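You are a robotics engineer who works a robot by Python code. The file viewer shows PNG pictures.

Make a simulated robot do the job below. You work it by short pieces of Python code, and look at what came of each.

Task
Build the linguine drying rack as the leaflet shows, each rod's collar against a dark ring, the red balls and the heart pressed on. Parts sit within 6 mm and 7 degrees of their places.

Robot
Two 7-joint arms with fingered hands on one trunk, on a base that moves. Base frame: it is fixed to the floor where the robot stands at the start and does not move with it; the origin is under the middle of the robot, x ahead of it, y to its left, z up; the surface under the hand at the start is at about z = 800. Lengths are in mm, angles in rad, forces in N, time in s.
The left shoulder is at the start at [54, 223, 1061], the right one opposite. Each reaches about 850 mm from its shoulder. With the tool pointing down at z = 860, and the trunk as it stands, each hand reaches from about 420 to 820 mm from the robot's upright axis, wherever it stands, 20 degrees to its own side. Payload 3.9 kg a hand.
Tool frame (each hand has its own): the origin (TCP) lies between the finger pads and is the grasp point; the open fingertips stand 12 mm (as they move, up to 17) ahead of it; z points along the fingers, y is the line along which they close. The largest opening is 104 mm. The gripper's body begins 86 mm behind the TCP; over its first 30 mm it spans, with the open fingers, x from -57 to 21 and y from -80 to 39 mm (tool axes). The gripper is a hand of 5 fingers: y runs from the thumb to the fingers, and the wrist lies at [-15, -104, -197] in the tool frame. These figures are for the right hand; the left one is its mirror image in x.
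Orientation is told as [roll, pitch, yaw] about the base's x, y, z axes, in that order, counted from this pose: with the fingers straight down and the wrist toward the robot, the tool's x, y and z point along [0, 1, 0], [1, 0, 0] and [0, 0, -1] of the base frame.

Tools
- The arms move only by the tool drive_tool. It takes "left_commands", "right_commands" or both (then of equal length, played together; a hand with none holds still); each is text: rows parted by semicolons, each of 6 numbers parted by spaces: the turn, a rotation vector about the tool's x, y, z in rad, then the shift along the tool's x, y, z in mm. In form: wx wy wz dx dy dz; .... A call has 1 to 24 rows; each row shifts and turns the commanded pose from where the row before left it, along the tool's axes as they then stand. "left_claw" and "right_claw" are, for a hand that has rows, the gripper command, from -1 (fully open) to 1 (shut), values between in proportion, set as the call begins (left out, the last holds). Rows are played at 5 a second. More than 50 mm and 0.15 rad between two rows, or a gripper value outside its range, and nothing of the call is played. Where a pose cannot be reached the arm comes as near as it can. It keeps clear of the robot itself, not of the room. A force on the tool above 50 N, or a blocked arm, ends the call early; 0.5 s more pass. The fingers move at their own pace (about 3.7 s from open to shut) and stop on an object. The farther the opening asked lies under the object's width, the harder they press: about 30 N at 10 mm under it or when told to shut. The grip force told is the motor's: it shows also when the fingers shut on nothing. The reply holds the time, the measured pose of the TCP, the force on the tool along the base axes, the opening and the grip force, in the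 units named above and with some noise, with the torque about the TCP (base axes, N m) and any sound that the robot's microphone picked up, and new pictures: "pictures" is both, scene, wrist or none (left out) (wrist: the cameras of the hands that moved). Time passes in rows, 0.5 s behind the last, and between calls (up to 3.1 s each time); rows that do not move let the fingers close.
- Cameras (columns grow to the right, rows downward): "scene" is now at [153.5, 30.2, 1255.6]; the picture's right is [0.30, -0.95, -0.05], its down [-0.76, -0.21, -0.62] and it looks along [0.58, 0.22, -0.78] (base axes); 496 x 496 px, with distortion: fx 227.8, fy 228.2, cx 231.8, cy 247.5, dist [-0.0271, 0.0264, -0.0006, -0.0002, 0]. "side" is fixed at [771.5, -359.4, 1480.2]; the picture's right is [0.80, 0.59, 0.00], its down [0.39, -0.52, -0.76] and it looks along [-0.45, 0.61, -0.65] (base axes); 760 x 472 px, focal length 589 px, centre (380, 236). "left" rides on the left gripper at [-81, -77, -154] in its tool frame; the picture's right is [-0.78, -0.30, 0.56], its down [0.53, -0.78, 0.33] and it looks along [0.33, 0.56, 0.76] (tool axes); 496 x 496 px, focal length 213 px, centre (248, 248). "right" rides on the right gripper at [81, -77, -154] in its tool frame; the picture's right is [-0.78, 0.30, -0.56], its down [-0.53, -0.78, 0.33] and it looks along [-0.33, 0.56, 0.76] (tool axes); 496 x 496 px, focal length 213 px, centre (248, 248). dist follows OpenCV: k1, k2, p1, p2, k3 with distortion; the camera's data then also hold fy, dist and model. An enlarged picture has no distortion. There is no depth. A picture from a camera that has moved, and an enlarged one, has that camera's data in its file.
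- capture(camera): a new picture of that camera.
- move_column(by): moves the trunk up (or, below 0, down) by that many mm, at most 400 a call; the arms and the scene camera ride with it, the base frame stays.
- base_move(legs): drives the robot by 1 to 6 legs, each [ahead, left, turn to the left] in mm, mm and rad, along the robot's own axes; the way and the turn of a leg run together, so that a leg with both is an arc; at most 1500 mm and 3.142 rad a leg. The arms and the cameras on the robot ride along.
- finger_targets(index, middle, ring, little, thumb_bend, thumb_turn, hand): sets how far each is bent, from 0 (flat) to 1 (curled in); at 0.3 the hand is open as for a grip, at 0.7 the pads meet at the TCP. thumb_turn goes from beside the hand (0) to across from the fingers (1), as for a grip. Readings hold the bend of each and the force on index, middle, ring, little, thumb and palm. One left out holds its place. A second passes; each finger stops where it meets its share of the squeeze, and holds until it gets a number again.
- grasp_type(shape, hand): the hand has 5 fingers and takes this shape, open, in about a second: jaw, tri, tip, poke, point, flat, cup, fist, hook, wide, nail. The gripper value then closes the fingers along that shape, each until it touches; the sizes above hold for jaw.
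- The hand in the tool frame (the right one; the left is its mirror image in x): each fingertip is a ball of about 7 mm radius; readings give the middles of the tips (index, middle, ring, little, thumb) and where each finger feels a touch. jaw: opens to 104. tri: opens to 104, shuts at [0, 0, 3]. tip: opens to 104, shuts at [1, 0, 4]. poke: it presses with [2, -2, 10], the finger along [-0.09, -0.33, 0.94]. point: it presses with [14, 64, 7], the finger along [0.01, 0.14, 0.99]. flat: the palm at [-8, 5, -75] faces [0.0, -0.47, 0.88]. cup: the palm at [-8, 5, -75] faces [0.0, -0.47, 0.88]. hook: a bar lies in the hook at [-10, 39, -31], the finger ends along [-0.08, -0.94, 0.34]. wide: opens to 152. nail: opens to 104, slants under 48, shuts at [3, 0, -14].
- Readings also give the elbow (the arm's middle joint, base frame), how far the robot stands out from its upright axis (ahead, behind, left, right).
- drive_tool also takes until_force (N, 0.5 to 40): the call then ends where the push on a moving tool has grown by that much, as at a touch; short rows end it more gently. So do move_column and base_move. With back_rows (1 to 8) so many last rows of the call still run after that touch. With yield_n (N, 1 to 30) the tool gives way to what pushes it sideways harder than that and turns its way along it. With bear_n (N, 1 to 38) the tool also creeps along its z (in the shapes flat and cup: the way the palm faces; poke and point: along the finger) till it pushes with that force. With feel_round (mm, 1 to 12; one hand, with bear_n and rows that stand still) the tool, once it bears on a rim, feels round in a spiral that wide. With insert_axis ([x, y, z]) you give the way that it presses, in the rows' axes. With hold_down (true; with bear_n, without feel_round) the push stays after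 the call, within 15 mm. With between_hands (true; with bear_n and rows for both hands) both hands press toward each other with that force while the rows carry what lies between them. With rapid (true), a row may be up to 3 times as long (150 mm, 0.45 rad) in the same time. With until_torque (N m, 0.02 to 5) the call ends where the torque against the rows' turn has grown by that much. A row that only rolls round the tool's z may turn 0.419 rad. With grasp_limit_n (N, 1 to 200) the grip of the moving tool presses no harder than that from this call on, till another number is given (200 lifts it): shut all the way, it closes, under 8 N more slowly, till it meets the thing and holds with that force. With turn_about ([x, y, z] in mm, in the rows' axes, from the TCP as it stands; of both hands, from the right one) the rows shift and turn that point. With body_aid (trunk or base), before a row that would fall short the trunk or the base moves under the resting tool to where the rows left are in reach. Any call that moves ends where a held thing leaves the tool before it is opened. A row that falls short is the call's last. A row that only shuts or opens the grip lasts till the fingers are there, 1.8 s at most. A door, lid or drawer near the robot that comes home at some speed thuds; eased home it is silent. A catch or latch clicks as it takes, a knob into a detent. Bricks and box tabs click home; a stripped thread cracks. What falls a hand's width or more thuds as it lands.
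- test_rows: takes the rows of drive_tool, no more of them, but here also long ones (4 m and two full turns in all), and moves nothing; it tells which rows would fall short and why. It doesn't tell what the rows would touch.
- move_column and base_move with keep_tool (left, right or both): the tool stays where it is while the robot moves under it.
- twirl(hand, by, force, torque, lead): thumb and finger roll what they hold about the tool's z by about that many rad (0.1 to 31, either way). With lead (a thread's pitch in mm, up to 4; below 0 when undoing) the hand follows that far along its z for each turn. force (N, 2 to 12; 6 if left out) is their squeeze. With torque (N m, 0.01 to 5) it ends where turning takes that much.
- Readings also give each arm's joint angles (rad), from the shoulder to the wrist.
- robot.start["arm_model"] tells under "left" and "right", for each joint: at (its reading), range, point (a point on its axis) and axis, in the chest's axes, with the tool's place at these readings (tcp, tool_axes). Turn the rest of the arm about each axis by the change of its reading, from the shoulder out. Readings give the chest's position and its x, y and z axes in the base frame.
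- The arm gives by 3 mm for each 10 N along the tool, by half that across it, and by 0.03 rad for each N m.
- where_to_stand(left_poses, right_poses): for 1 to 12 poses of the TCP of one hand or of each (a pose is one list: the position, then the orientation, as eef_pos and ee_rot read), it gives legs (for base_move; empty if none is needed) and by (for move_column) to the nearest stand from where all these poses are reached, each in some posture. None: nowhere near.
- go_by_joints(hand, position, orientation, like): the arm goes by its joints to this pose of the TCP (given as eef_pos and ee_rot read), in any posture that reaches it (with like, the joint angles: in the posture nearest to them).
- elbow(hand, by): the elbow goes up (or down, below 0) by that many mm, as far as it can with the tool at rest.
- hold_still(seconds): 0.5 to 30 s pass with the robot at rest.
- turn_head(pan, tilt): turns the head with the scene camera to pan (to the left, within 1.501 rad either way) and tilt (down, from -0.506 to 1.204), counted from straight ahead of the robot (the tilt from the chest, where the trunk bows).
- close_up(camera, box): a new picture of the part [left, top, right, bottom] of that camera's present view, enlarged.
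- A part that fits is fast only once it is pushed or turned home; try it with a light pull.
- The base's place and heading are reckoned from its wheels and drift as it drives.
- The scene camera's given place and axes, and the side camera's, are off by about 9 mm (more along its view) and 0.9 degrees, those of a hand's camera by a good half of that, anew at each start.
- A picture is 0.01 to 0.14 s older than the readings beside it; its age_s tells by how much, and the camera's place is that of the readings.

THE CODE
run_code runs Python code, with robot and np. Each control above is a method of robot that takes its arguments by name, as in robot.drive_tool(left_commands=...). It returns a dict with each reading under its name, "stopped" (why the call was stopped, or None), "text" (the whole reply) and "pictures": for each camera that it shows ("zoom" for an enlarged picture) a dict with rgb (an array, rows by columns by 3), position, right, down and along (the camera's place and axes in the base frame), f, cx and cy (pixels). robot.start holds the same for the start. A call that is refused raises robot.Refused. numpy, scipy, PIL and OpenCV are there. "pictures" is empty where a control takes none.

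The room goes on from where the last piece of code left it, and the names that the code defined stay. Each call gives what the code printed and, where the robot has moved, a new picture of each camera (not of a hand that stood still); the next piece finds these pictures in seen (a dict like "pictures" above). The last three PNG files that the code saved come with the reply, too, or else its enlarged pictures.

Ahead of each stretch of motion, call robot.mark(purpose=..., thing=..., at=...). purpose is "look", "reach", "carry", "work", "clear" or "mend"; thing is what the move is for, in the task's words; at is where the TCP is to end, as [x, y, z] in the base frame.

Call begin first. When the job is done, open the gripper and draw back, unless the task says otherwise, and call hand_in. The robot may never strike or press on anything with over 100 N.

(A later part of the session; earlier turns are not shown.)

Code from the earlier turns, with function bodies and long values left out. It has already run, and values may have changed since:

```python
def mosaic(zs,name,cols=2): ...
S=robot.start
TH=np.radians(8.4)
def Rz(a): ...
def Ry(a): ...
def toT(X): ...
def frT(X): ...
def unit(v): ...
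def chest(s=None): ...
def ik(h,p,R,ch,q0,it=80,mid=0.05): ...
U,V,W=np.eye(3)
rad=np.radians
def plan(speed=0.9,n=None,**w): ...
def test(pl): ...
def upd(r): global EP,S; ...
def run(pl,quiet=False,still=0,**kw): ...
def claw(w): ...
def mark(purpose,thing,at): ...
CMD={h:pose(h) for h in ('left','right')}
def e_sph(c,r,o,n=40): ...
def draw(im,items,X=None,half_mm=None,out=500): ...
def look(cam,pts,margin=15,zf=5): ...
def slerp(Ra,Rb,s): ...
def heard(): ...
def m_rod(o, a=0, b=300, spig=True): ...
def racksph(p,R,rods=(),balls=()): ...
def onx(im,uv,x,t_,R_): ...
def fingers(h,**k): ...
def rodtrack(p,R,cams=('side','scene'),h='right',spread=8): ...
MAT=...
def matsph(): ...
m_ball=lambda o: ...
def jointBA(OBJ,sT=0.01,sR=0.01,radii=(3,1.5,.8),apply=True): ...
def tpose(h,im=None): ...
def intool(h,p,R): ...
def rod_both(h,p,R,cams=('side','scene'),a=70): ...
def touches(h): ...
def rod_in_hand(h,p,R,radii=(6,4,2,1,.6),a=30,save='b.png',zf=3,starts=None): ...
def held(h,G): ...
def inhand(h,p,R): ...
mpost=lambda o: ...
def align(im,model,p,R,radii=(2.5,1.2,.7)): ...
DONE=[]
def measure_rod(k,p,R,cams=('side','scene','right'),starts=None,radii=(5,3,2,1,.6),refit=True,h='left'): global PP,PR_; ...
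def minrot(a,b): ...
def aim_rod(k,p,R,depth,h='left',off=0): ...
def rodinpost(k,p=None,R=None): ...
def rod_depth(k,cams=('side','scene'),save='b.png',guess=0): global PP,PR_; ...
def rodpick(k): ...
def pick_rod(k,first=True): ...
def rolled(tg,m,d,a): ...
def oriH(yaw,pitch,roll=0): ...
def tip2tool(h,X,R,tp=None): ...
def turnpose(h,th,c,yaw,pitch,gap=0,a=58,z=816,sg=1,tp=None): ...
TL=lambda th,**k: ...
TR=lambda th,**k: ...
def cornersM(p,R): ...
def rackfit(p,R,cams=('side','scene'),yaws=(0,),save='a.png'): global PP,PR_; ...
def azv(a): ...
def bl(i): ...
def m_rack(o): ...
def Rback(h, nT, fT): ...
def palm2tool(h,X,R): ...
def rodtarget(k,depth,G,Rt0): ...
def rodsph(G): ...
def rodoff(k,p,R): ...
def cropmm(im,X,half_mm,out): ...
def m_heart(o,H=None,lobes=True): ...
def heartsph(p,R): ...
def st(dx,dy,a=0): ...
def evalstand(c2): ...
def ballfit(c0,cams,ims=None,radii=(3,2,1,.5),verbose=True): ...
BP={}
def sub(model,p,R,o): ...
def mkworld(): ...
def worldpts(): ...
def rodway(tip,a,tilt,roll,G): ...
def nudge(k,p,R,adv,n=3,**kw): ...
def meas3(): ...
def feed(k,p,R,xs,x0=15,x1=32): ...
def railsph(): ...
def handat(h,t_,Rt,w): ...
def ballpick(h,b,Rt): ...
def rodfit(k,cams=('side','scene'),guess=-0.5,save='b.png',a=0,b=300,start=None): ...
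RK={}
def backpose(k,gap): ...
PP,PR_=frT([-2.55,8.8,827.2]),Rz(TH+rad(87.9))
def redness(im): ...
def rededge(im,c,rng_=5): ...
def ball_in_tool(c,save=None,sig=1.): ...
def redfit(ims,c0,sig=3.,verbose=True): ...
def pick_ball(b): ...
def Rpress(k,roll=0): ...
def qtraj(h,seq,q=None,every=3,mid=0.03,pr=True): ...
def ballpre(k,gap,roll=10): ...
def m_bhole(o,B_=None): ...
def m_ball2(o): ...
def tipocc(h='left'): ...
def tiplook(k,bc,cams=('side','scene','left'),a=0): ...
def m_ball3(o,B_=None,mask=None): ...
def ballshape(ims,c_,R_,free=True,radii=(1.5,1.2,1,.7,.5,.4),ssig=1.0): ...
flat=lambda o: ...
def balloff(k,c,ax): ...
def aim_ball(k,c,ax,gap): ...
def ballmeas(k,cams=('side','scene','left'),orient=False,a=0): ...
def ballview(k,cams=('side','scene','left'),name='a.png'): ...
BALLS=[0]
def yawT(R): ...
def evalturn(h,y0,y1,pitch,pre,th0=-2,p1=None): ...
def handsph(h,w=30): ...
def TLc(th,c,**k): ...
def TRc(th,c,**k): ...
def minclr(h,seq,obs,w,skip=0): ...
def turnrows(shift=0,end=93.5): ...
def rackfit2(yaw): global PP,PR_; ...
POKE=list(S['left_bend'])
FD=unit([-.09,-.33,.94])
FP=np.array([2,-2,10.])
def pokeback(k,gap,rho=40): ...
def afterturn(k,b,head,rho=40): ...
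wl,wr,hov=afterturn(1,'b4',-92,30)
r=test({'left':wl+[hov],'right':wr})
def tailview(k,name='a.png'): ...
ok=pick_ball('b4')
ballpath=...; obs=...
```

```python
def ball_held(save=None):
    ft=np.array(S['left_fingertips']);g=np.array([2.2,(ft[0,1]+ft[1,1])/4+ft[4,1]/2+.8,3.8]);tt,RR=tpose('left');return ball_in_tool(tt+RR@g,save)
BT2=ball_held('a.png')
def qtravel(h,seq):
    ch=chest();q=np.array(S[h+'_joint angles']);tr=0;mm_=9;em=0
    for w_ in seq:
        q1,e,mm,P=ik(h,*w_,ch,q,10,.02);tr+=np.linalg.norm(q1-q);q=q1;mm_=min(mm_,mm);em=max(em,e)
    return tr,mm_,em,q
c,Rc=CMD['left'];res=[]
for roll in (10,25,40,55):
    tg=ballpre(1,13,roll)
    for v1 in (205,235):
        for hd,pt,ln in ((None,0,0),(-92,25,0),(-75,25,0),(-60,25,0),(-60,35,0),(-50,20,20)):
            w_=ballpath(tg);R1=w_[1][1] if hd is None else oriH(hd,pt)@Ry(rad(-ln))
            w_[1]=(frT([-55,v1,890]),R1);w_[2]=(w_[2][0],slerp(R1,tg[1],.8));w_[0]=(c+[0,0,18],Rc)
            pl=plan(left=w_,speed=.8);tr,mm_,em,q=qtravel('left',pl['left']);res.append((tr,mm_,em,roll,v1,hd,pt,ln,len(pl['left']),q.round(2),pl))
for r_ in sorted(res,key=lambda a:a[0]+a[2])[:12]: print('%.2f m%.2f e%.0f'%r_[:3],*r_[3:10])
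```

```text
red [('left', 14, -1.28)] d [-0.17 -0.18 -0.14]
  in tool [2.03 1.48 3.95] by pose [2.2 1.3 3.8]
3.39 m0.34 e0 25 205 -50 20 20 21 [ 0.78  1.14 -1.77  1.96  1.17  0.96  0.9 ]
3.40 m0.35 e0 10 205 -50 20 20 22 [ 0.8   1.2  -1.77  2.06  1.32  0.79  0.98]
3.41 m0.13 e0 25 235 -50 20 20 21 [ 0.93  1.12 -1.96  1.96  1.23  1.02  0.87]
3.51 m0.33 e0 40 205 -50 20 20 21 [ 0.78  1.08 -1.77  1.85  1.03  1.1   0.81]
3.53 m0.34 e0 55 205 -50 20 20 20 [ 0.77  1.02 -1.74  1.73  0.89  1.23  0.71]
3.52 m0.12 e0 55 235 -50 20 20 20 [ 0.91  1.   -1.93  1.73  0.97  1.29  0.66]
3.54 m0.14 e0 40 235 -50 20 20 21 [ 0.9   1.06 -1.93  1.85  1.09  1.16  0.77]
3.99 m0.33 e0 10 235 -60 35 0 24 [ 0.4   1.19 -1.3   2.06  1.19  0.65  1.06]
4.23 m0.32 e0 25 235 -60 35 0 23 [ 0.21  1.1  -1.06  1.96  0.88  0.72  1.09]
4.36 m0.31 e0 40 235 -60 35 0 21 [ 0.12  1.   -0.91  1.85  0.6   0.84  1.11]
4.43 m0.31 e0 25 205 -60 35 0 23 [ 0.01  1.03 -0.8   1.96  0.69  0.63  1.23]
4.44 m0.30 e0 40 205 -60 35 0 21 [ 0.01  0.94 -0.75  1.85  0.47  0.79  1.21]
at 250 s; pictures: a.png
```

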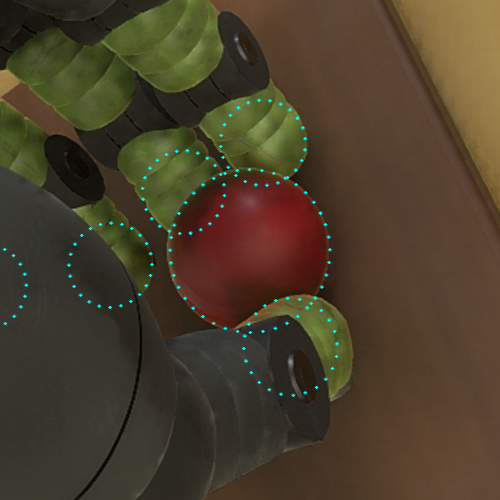

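```python
pl=sorted(res,key=lambda a:a[0]+a[2])[0][-1]
e,beh=tailview(1,'b.png');d=RK[1][1][:,2];cr,Rr=CMD['right'];n_=len(pl['left'])
pl['right']=[CMD['right']]*(n_-6)+plan(right=[(cr-e+d*(beh-11.5),Rr)],n=6)['right']
okc=minclr('left',pl['left'],obs,15,1)>8;r=test(pl)
if okc and r['text'].startswith('every'):
    mark('carry','red ball 2',ballpre(1,-12,25)[0]);run(pl);touches('left')
    BC_=ball_held();BAX=W*1.0
    bc,ax=ballmeas(1,orient=True);tailview(1,'b.png')
```

```text
finger centre: behind 20.0 side 0.4 up -1.9
left rack [14, 27, 32, 35, 37, 39, 42, 46, 54, 61, 59, 62, 68, 69, 69, 71, 65, 52, 37, 23, 12] marble 96
every row is in reach
left fingertips at the last pose, as now bent (base frame): [[473.0, 142.0, 1021.0], [480.0, 143.0, 1006.0], [481.0, 147.0, 989.0], [487.0, 161.0, 975.0], [445.0, 138.0, 1001.0]]
right fingertips at the last pose, as now bent (base frame): [[517.0, -187.0, 1008.0], [514.0, -233.0, 984.0], [519.0, -237.0, 967.0], [522.0, -240.0, 953.0], [509.0, -229.0, 999.0]]
t 254.8 stopped: None
  > left joints allow a turn about the tool's z of: [4.712, -1.571]
  > right joints allow a turn about the tool's z of: [1.745, -1.222]
  left T [ -10.72  178.21 1007.1 ] err [-1.56 -1.68 -0.94] [0.14 0.14 0.67] F [-1.02 -0.05 -0.2 ] M [-0.01 -0.03  0.  ]
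    w 17.1 gf 5.1 ff [2.4, 2.5, 0.0, 0.0, 4.4, 0.1] q [ 0.7   1.14 -1.67  1.97  1.16  0.92  0.88] elb [-188.  596. 1137.]
  right T [  -2.87 -158.86 1004.3 ] err [-1.48 -0.86 -1.15] [ 0.15 -0.25 -0.02] F [-1.33  0.6  -0.1 ] M [ 0.03 -0.03 -0.01]
    w 0.1 gf 0.2 ff [0.0, 0.1, 0.0, 0.2, 0.0, 0.0] q [ 0.96  1.01 -1.98  1.51 -2.04 -1.39 -1.78] elb [-281. -401. 1144.]
[[-5.1, 16.9, 4.1], [10.9, 17.4, 4.6], [26.7, 11.0, 1.0], [43.0, 12.7, -12.6], [0.8, -16.3, 2.9]] ['left_touch: [[-3.4, 12.0, 3.1], [10.2, 11.6, 3.5], -, -, [3.5, -12.5, 2.7]]']
  red [('left', 16, -0.42)] d [-0.09 -0.03 -0.68]
  in tool [2.77 0.85 3.82] by pose [2.2  1.22 3.8 ]
  fit [('side', 59, 0.09), ('scene', 58, 0.11)] d [ 0.59 -0.98 -0.91] [ 0.02 -0.06  0.  ]
  shifts [[-0.0, -0.2, -0.1], [-0.0, 0.0, 0.1], [0.3, 0.0, 1.3]] [[0.0, -0.0, 0.0], [-0.1, -0.0, 0.1], [-0.1, -0.0, 0.1]]
  fit [('side', 85, 0.08), ('scene', 32, 0.43)] d [-0.37  0.05  0.71] [-0.1  -1.03 -0.  ]
  in tool [ 4.05 -0.3   4.02] [-1.03  0.1 ]
ball mouth gap 12.8  side(+u) -1.92 up -3.28 | axis side 0.2 up 0.9
finger centre: behind 10.6 side -2.6 up -0.3
at 255 s; pictures: scene, right, left, side, a.png, b.png
```

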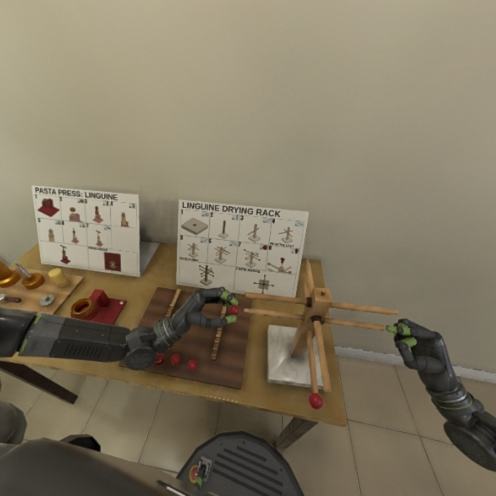

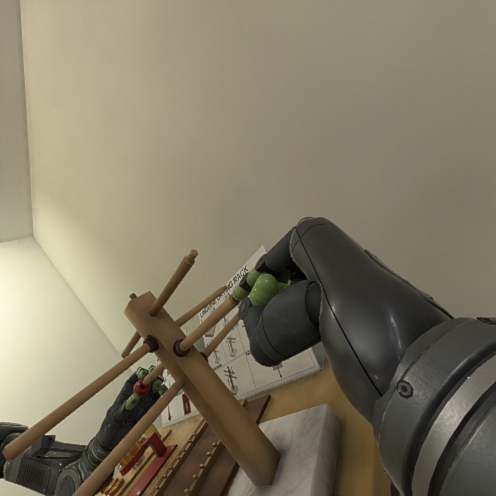

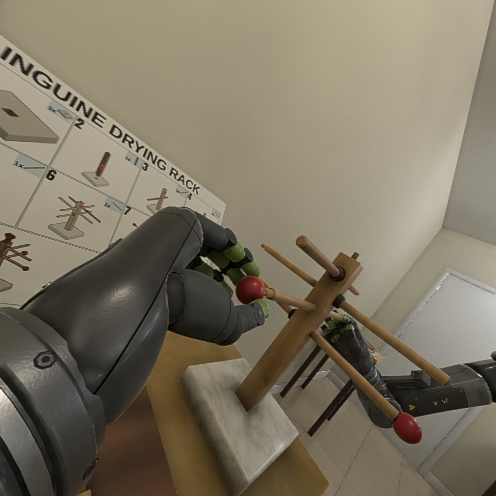

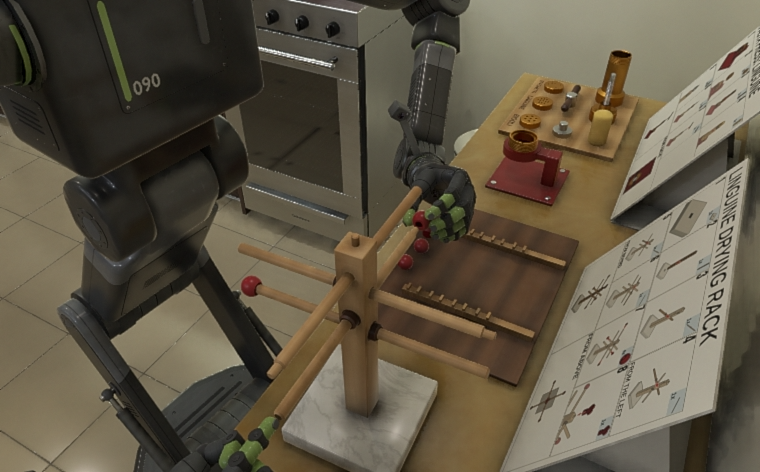

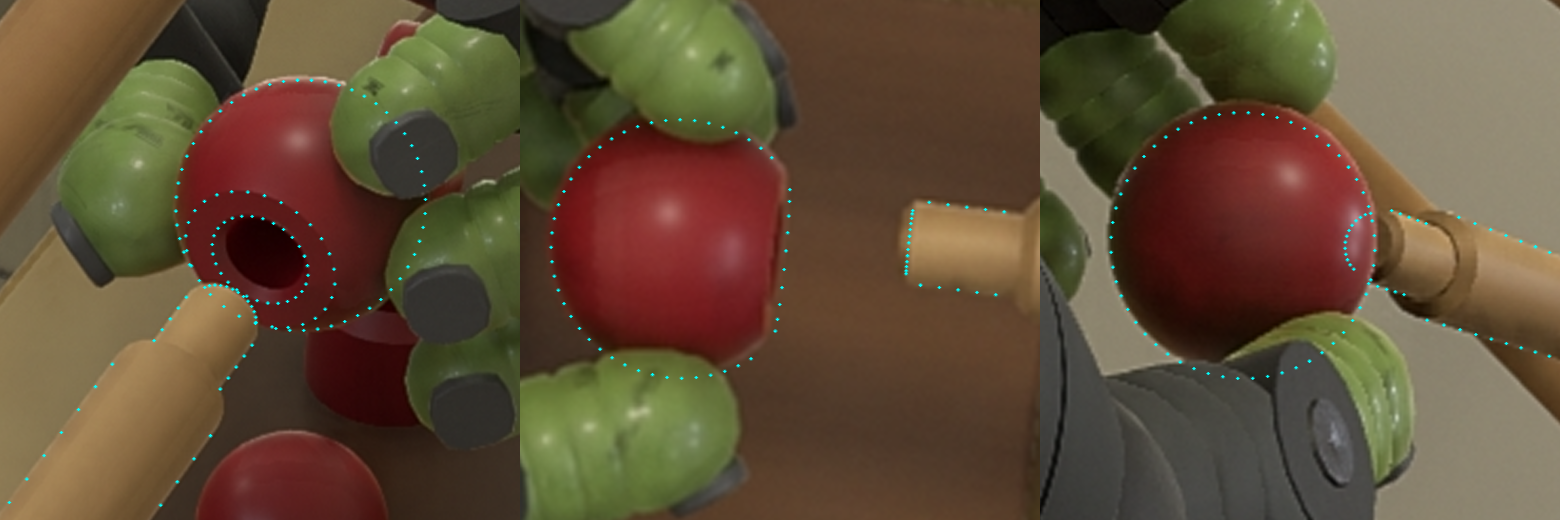

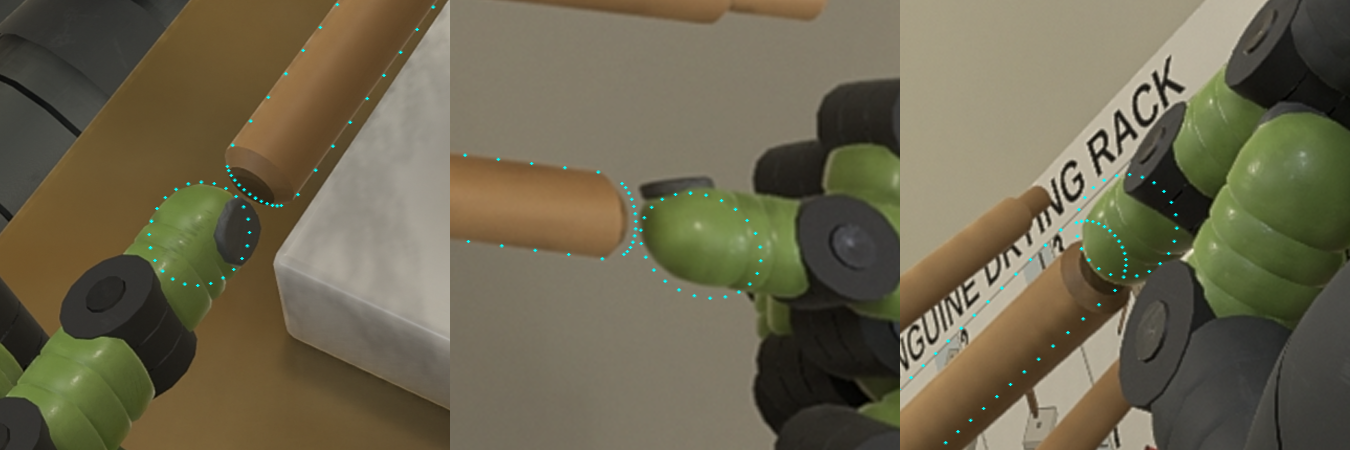

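```python
tt,RR=tpose('left');BAX=ax@RR;bc=bc+Rz(TH)@[.3,0,.5];BC_=(bc-tt)@RR
d=RK[1][1][:,2];cr,Rr=CMD['right']
run(plan(left=[aim_ball(1,bc,ax,4)],right=[(cr+d*3.6,Rr)],n=4))
bc,ax=ballmeas(1);tailview(1,'b.png')
```

```text
t 255.9 stopped: None
  > left joints allow a turn about the tool's z of: [4.712, -1.222]
  > right joints allow a turn about the tool's z of: [1.745, -1.222]
  left T [  -8.26  168.85 1012.9 ] err [-0.93 -2.27  1.86] [-0.05  0.13  0.22] F [ 0.14 -0.42 -0.4 ] M [0.01 0.04 0.02]
    w 17.1 gf 5.6 ff [2.2, 2.6, 0.1, 0.0, 4.5, 0.0] q [ 0.71  1.13 -1.66  1.99  1.18  0.88  0.86] elb [-186.  597. 1134.]
  right T [  -2.66 -156.06 1004.2 ] err [-1.2  -1.66 -1.25] [ 0.29 -0.18  0.15] F [-0.53 -0.83 -0.5 ] M [ 0.01 -0.    0.02]
    w 0.1 gf 0.1 ff [0.1, 0.0, 0.0, 0.1, 0.1, 0.0] q [ 0.96  1.01 -1.98  1.52 -2.04 -1.38 -1.79] elb [-281. -403. 1141.]
  fit [('side', 59, 0.08), ('scene', 47, 0.17)] d [ 0.05 -0.2  -0.44] [ 0.02 -0.02  0.  ]
  shifts [[0.0, -0.1, 0.0], [-0.1, -0.0, 0.1], [-0.1, -0.0, 0.7]] [[0.0, -0.0, 0.0], [-0.1, -0.0, 0.1], [-0.4, -0.0, 0.2]]
  fit [('side', 72, 0.06), ('scene', 31, 0.41)] d [ 0.04 -0.2   0.66] [ 0.03 -0.02 -0.  ]
  in tool [5.56 1.66 3.24] [-1.06  0.07]
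ball mouth gap 3.7  side(+u) -0.23 up 1.01 | axis side -0.5 up 0.3
finger centre: behind 7.2 side -2.0 up -0.6
at 256 s; pictures: scene, right, left, side, a.png, b.png
```

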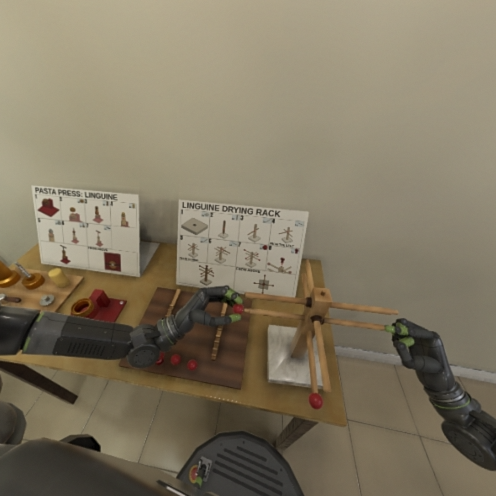

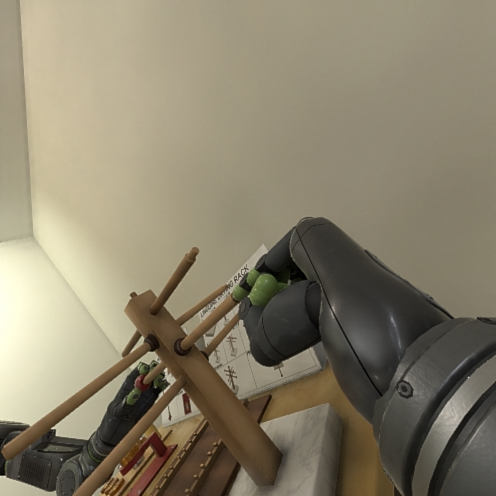

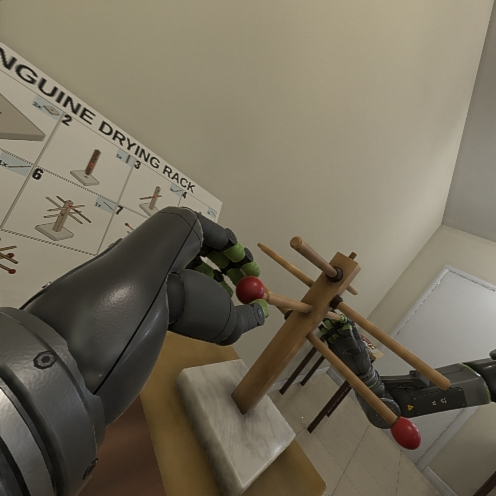

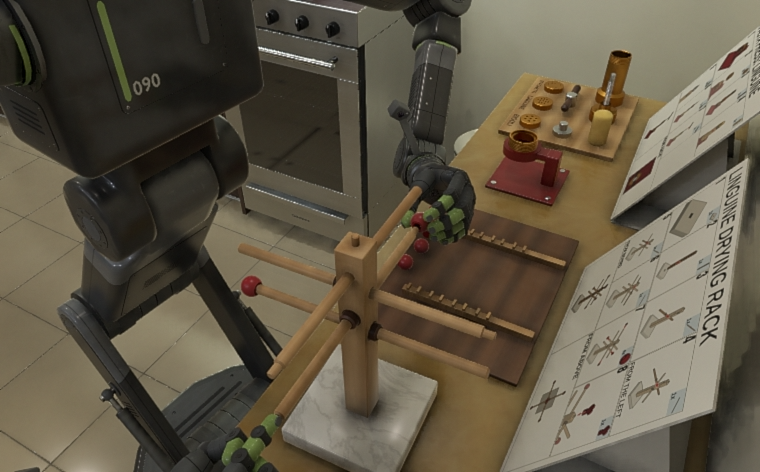

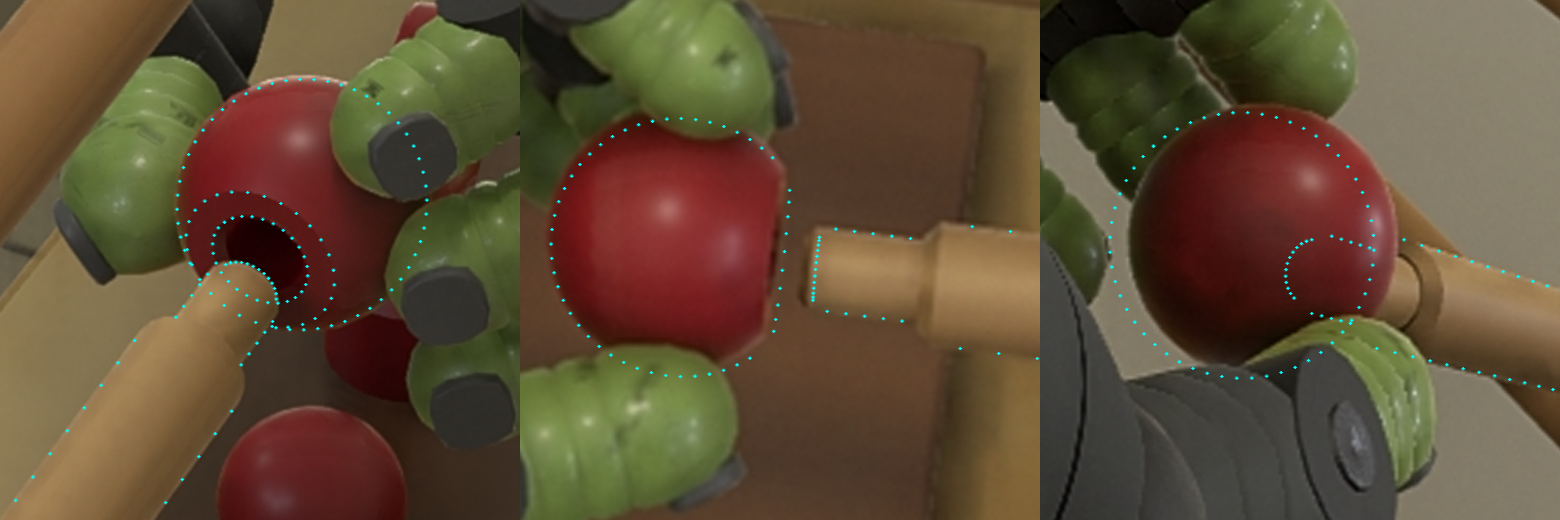

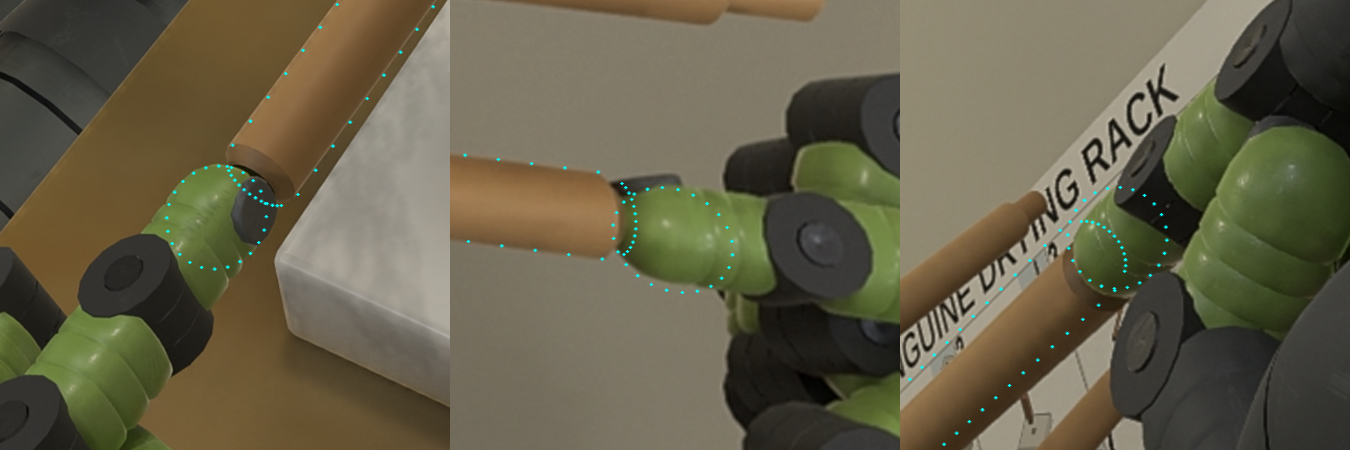

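```python
def press_ball(k,bc,ax,name):
    d=RK[k][1][:,2];mark('work',name,aim_ball(k,bc,ax,-12)[0])
    r=run({'left':[aim_ball(k,bc,-d,g) for g in (3,1,-.7,-2.4,-4.2,-6)]},until_force=2.5,quiet=True)
    print(S['stopped'],np.array(S['left_force'])@Rz(TH),np.array(S['right_force'])@Rz(TH),S['right_finger forces'])
    if r['stopped'] or S['right_finger forces'][0]>1.2: ballview(k);return False
    c,Rc=CMD['left']
    r=run({'left':[(c-d*x,Rc) for x in (2,4,6,7.5,9,10,11)]},until_force=5);touches('left');print(np.array(S['right_force'])@Rz(TH),S['right_finger forces']);touches('right')
    ballview(k);return 'heard: snap' in S['text']
ok=press_ball(1,bc+[0,0,.5],ax,'red ball 2');tailview(1,'b.png')
```

```text
None [-0.68 -0.51 -0.1 ] [-0.34  0.45  0.7 ] [0.0, 0.1, 0.0, 0.0, 0.0, 0.0]
t 259.2 stopped: None
  > left joints allow a turn about the tool's z of: [4.712, -1.222]
  > heard: snap
  left T [  -8.31  149.34 1009.8 ] err [-1.49 -1.07  0.23] [-0.05  0.13  0.33] F [-0.24  3.17  0.4 ] M [-0.   -0.03  0.03]
    w 19.4 gf 7.5 ff [3.5, 3.7, 0.0, 0.1, 6.3, 0.1] q [ 0.69  1.08 -1.64  1.99  1.22  0.85  0.8 ] elb [-177.  587. 1122.]
[[-6.2, 16.1, 3.3], [11.5, 15.6, 3.7], [26.7, 11.0, 1.0], [43.0, 12.7, -12.6], [0.2, -16.8, 2.0]] ['left_touch: [[-4.1, 10.6, 2.9], [8.8, 11.3, 2.2], -, -, [2.5, -10.2, 1.4]]']
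[-0.3  -2.69  0.9 ] [2.9, 0.0, 0.1, 0.0, 0.1, 0.0]
[[2.2, 0.6, 2.6], [-9.2, -4.5, -46.5], [-24.7, -6.9, -55.7], [-37.7, -8.6, -60.6], [6.4, -2.6, -41.5]] ['right_touch: [[0.5, -0.9, 9.2], -, -, -, -]']
finger centre: behind 8.4 side -1.1 up -0.8
at 259 s; pictures: scene, left, side, a.png, b.png
```

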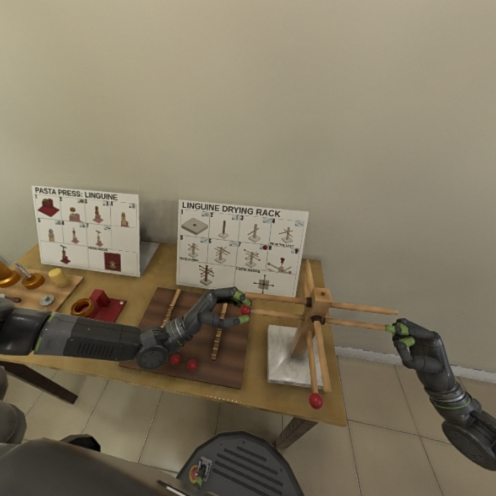

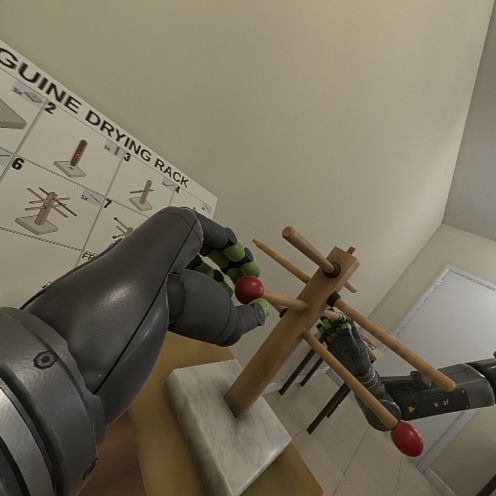

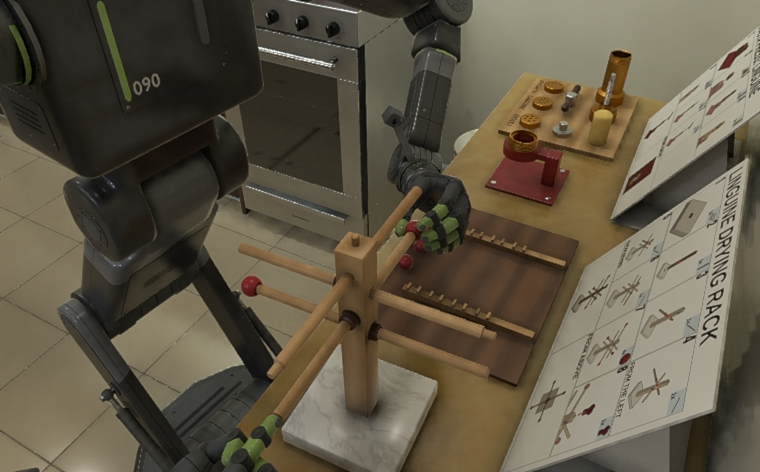

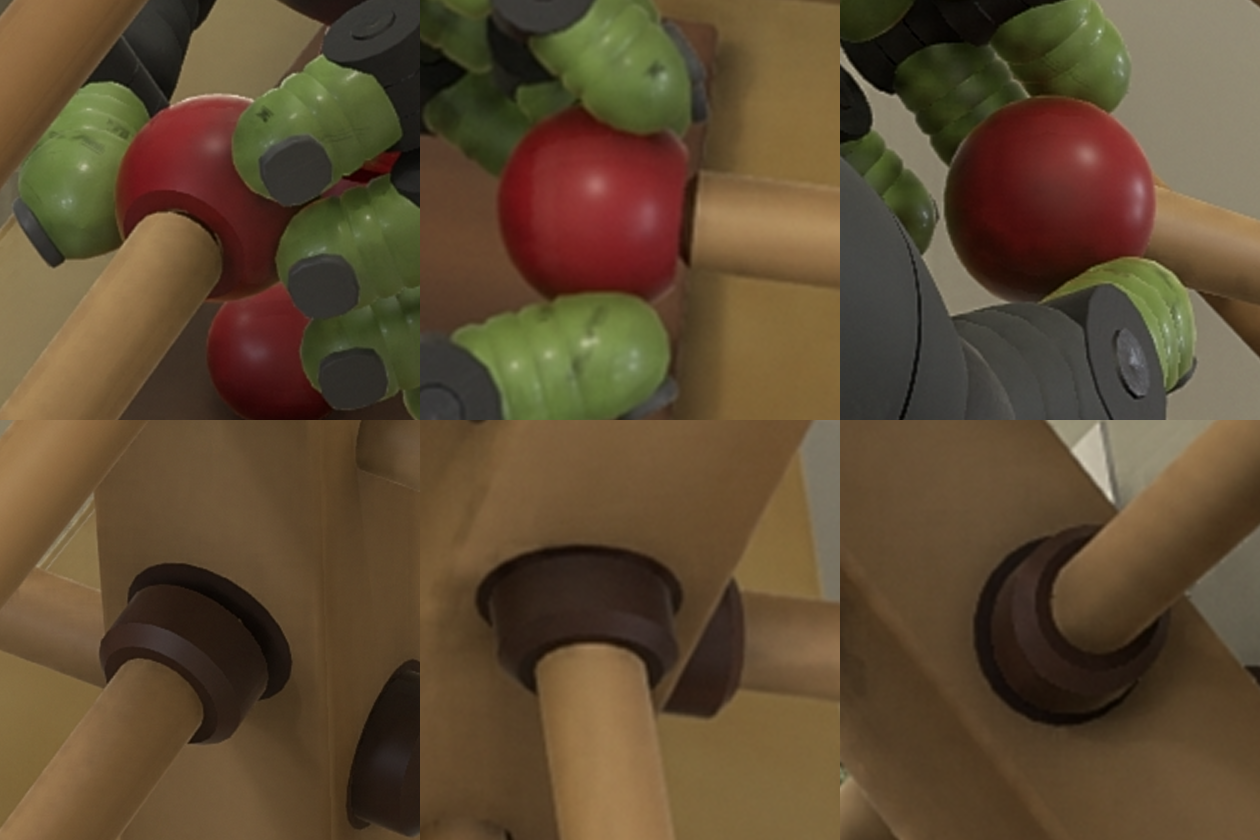

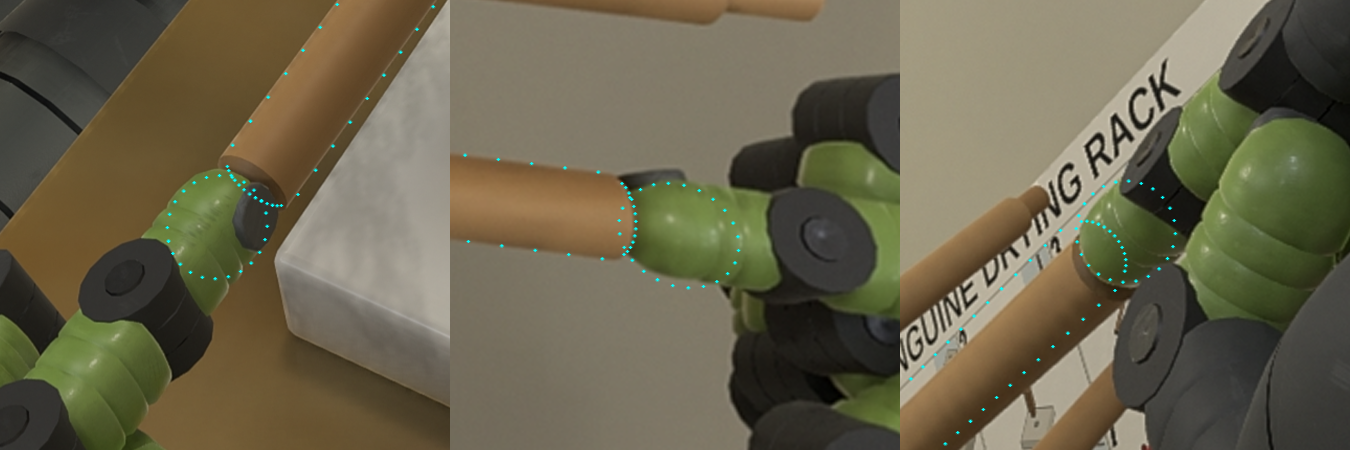

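```python
c,Rc=CMD['left'];d=RK[1][1][:,2]
r=run({'left':[(c+d*x,Rc) for x in (2.3,4.3,5.6)]});print(np.array(S['right_force'])@Rz(TH),S['right_finger forces'])
ballview(1);BALLS=[0,1]
def toturn(k):
    d=RK[k][1][:,2];cl,Rl=CMD['left'];cr,Rr=CMD['right'];th0=(yawT(PR_)+45)%90-45
    hl=TLc(th0,PP,gap=16,a=72,z=850);hr=TRc(th0,PP,gap=16,a=72,z=848);z=toT(cl)[2]
    wl=[(cl+d*28,Rl),(frT([35,200,(z+875)/2+10]),slerp(Rl,hl[1],.45)),(frT([85,160,872]),slerp(Rl,hl[1],.92)),hl]
    wr=[(cr-d*22,Rr),(frT([-35,-165,915]),slerp(Rr,hr[1],.4)),(frT([-80,-115,865]),slerp(Rr,hr[1],.9)),hr]
    pl=plan(left=wl,right=wr);obs=np.vstack([racksph(PP,PR_,DONE,BALLS),matsph()])
    okc=(minclr('right',pl['right'],obs,0,1)>10)&(minclr('left',pl['left'],obs,32,1)>8)
    r=test({'left':pl['left'][::2]+[TLc(t,PP,a=53,z=813) for t in (0,15,30,45,60,75,92)],'right':pl['right'][::2]+[TRc(t,PP,a=53,z=813) for t in (0,15,30,45,60,75,92)]})
    print(qtraj('left',pl['left'],pr=False),qtraj('right',pl['right'],pr=False))
    return pl,okc and r['text'].startswith('every')
pl,ok=toturn(1);print(ok)
```

```text
t 261.1 stopped: None
  > left joints allow a turn about the tool's z of: [4.712, -1.222]
  left T [  -7.86  155.14 1009.9 ] err [-0.93 -0.87  0.32] [-0.05  0.13  0.22] F [-0.34 -2.98  0.8 ] M [-0.04  0.01 -0.01]
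    w 15.9 gf 8.2 ff [2.2, 2.8, 0.0, 0.0, 4.8, 0.1] q [ 0.69  1.09 -1.65  1.98  1.2   0.86  0.82] elb [-179.  592. 1123.]
[-0.41  0.67  0.5 ] [0.0, 0.0, 0.1, 0.0, 0.1, 0.0]
right rack [10, 16, 26, 41, 52, 58, 62, 66, 72, 75, 74, 72, 75, 82, 74] marble 16
left rack [4, 19, 25, 31, 38, 47, 59, 67, 70, 58, 48, 46, 61, 52, 42] marble 22
every row is in reach
left fingertips at the last pose, as now bent (base frame): [[430.0, 29.0, 820.0], [443.0, 40.0, 820.0], [452.0, 54.0, 821.0], [462.0, 68.0, 833.0], [416.0, 56.0, 806.0]]
right fingertips at the last pose, as now bent (base frame): [[558.0, -100.0, 813.0], [556.0, -131.0, 854.0], [568.0, -144.0, 860.0], [577.0, -154.0, 864.0], [545.0, -121.0, 850.0]]
(array([ 1.09,  0.7 , -1.76,  1.48, -0.18,  0.3 ,  1.24]), np.float64(0.1154174949265494), np.float64(0.5436398930358302), np.float64(0.00015951738285182248)) (array([ 0.88,  1.18, -1.83,  1.98, -2.67, -0.26, -2.82]), np.float64(0.1526163465371877), np.float64(0.1202701531616599), np.float64(0.00013724832803146947))
True
at 261 s; pictures: scene, left, side, a.png
```

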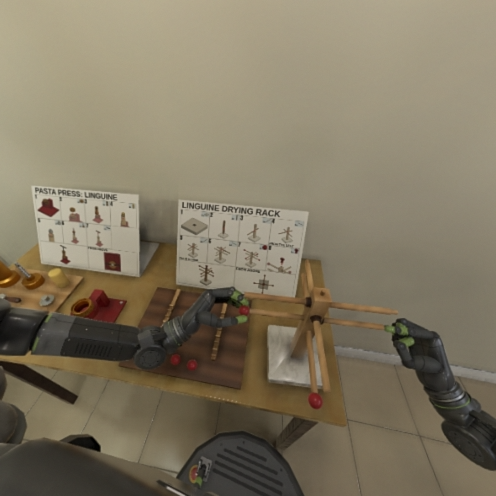

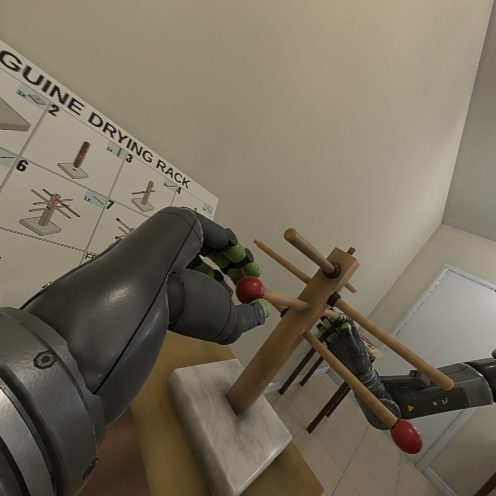

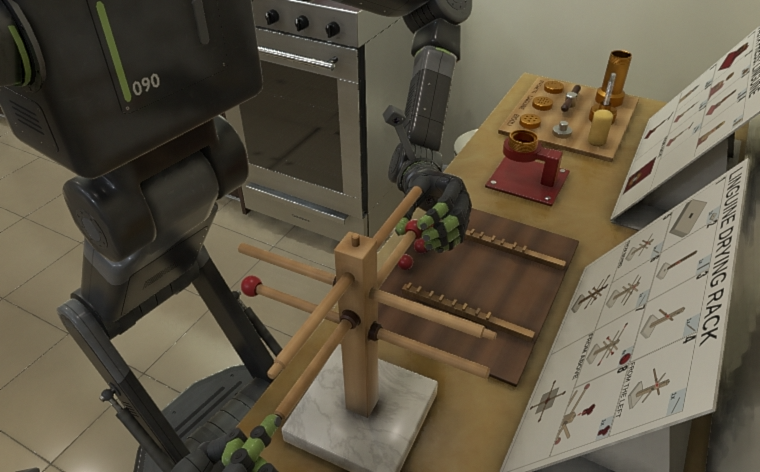

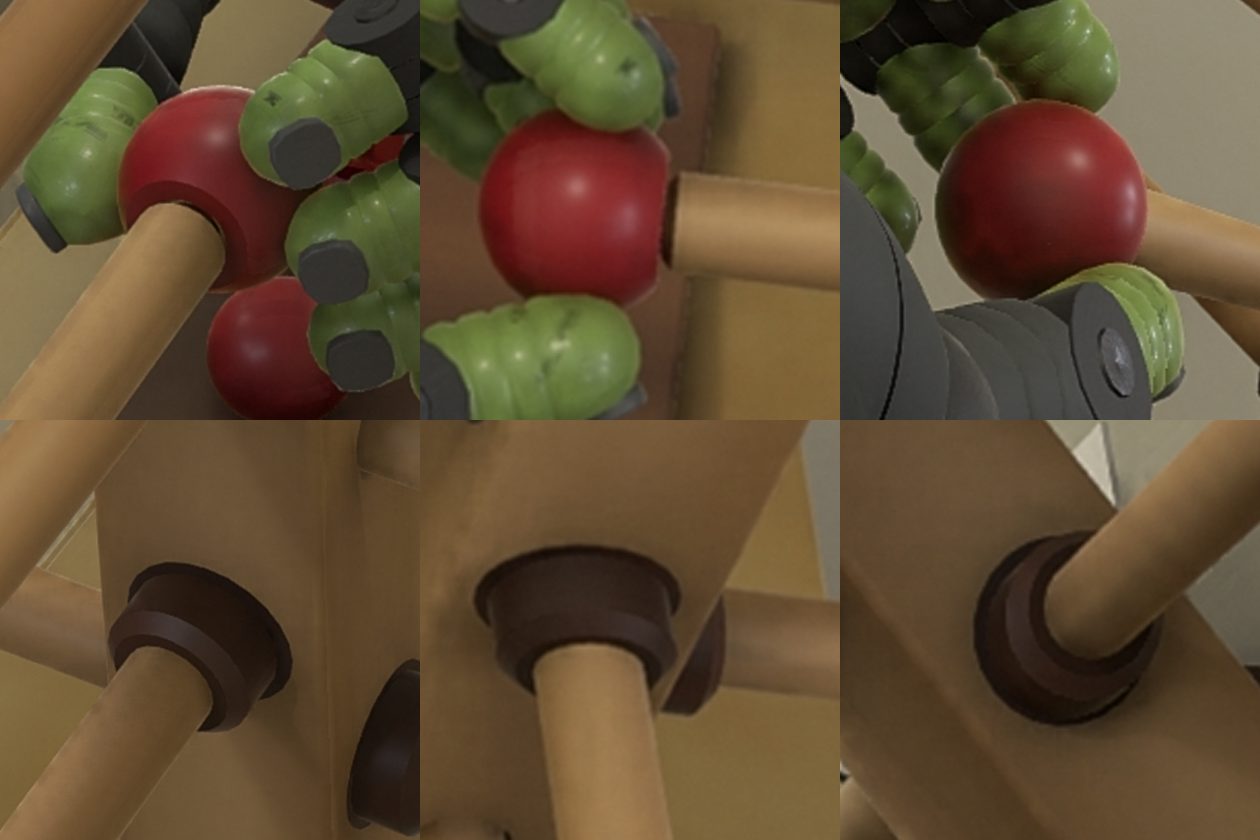

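```python
def release_and_turn(k,pl,yaw,name,shift=0):
    d=RK[k][1][:,2];cl,Rl=CMD['left']
    mark('clear',name,cl+d*28);run({'left':[(cl-d*.8,Rl)]},left_claw=claw(33),grasp_limit_n=30,quiet=True);print(S['left_grip_width'],heard())
    if S['left_grip_width']<27 or heard(): return False
    mark('reach','base',pl['left'][-1][0]);r=run(pl)
    if r['stopped'] or heard(): return False
    upd(robot.grasp_type(shape='poke',hand='left'));touches('left')
    p0=PP.copy();y0=yawT(PR_);rackfit2(y0)
    if np.linalg.norm(PP-p0)>3: return False
    pl=turnrows(shift,91);r=test(pl)
    if not r['text'].startswith('every'): return False
    mark('work','base',pl['left'][-1][0]);run(pl,grasp_limit_n=200);touches('left');touches('right');rackfit2(yaw);return True
if release_and_turn(1,pl,270,'red ball 2',-2): RK[2]=rodfit(2)
```

```text
34.3 []
t 266.5 stopped: None
  > left joints allow a turn about the tool's z of: [4.538, -3.491]
  > right joints allow a turn about the tool's z of: [0.175, -0.698]
  left T [ 94.76  82.67 852.2 ] err [ 1.82 -0.12 -0.66] [0.11 0.23 0.74] F [ 0.1   0.69 -0.2 ] M [-0.01 -0.03  0.02]
    w 34.3 gf 0.0 ff [0.0, 0.0, 0.0, 0.1, 0.1, 0.1] q [ 1.19  0.68 -1.91  1.49  0.17  0.28  0.96] elb [ -58.  479. 1149.]
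  right T [-96.66 -75.87 849.7 ] err [ 0.74 -0.75 -1.09] [ 0.22 -0.13  0.15] F [-0.07  0.21 -1.1 ] M [ 0.02  0.02 -0.03]
    w 0.1 gf 0.0 ff [0.0, 0.0, 0.1, 0.1, 0.1, 0.0] q [ 0.97  1.18 -1.93  1.97 -2.56 -0.3  -2.9 ] elb [-323. -423. 1169.]
[[-1.8, 6.3, 4.8], [8.6, -3.0, -45.0], [25.4, -6.6, -52.8], [39.4, -9.0, -54.6], [-9.8, 0.4, -37.8]] []
  scores [np.float64(0.59), np.float64(0.59), np.float64(0.59)]
  fit [('side', 138, 0.07), ('scene', 104, 0.21)] d [-0. -0.  0.] [-0.  0. -0.]
rack [ -4.     4.21 827.2 ] -177.3963969328641
every row is in reach
left fingertips at the last pose, as now bent (base frame): [[430.0, 37.0, 815.0], [418.0, 69.0, 855.0], [426.0, 84.0, 860.0], [435.0, 95.0, 861.0], [407.0, 52.0, 850.0]]
right fingertips at the last pose, as now bent (base frame): [[557.0, -103.0, 813.0], [555.0, -134.0, 854.0], [566.0, -147.0, 859.0], [576.0, -157.0, 863.0], [543.0, -124.0, 849.0]]
t 273.4 stopped: None
  > left joints allow a turn about the tool's z of: [4.887, -1.047]
  > right joints allow a turn about the tool's z of: [0.349, -1.047]
  left T [-56.56  88.85 815.7 ] err [ 0.54  2.66 -0.16] [ 0.48 -0.07  0.72] F [ 0.48  5.29 -0.2 ] M [0.   0.02 0.03]
    w 0.0 gf 0.0 ff [5.3, 0.0, 0.1, 0.0, 0.1, 0.0] q [ 0.17  0.76 -1.08  2.   -0.09 -0.33  0.64] elb [-247.  528. 1014.]
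  right T [ 50.67 -83.77 814.4 ] err [-0.76 -1.82 -1.39] [-0.13 -0.03  0.08] F [-0.9  -4.01 -0.6 ] M [ 0.03 -0.03 -0.02]
    w 0.1 gf 0.0 ff [3.6, 0.1, 0.0, 0.1, 0.0, 0.0] q [ 1.11  0.84 -1.98  1.49 -2.52 -0.41 -2.67] elb [-224. -375. 1144.]
[[-2.6, -0.6, 3.1], [9.3, -3.6, -47.1], [25.6, -6.3, -54.7], [37.6, -8.3, -61.2], [-6.4, -2.8, -40.1]] ['left_touch: [[-4.4, 8.3, 3.8], -, -, -, -]']
[[1.5, 0.7, 3.3], [-9.2, -4.5, -46.5], [-24.7, -6.9, -55.7], [-37.7, -8.6, -60.6], [6.4, -2.6, -41.5]] ['right_touch: [[5.2, 8.2, 3.8], -, -, -, -]']
  scores [np.float64(0.51), np.float64(0.51), np.float64(0.51)]
  fit [('side', 132, 0.15), ('scene', 105, 0.15)] d [-0. -0.  0.] [ 0.    0.   -0.02]
rack [ -3.82   2.67 827.2 ] -91.01388892122164
  scores [np.float64(0.64), np.float64(0.64), np.float64(0.64)]
  fit [('side', 156, 0.16), ('scene', 154, 0.08)] d [-0.01 -0.02 -0.  ] [ 0. -0.  0.]
rod tip depth 164.8 side -2.52 up -0.45 | at mouth side -0.14 up -0.57 | angle side -0.83 up 0.04
at 273 s; pictures: scene, right, left, side, a.png, b.png
```

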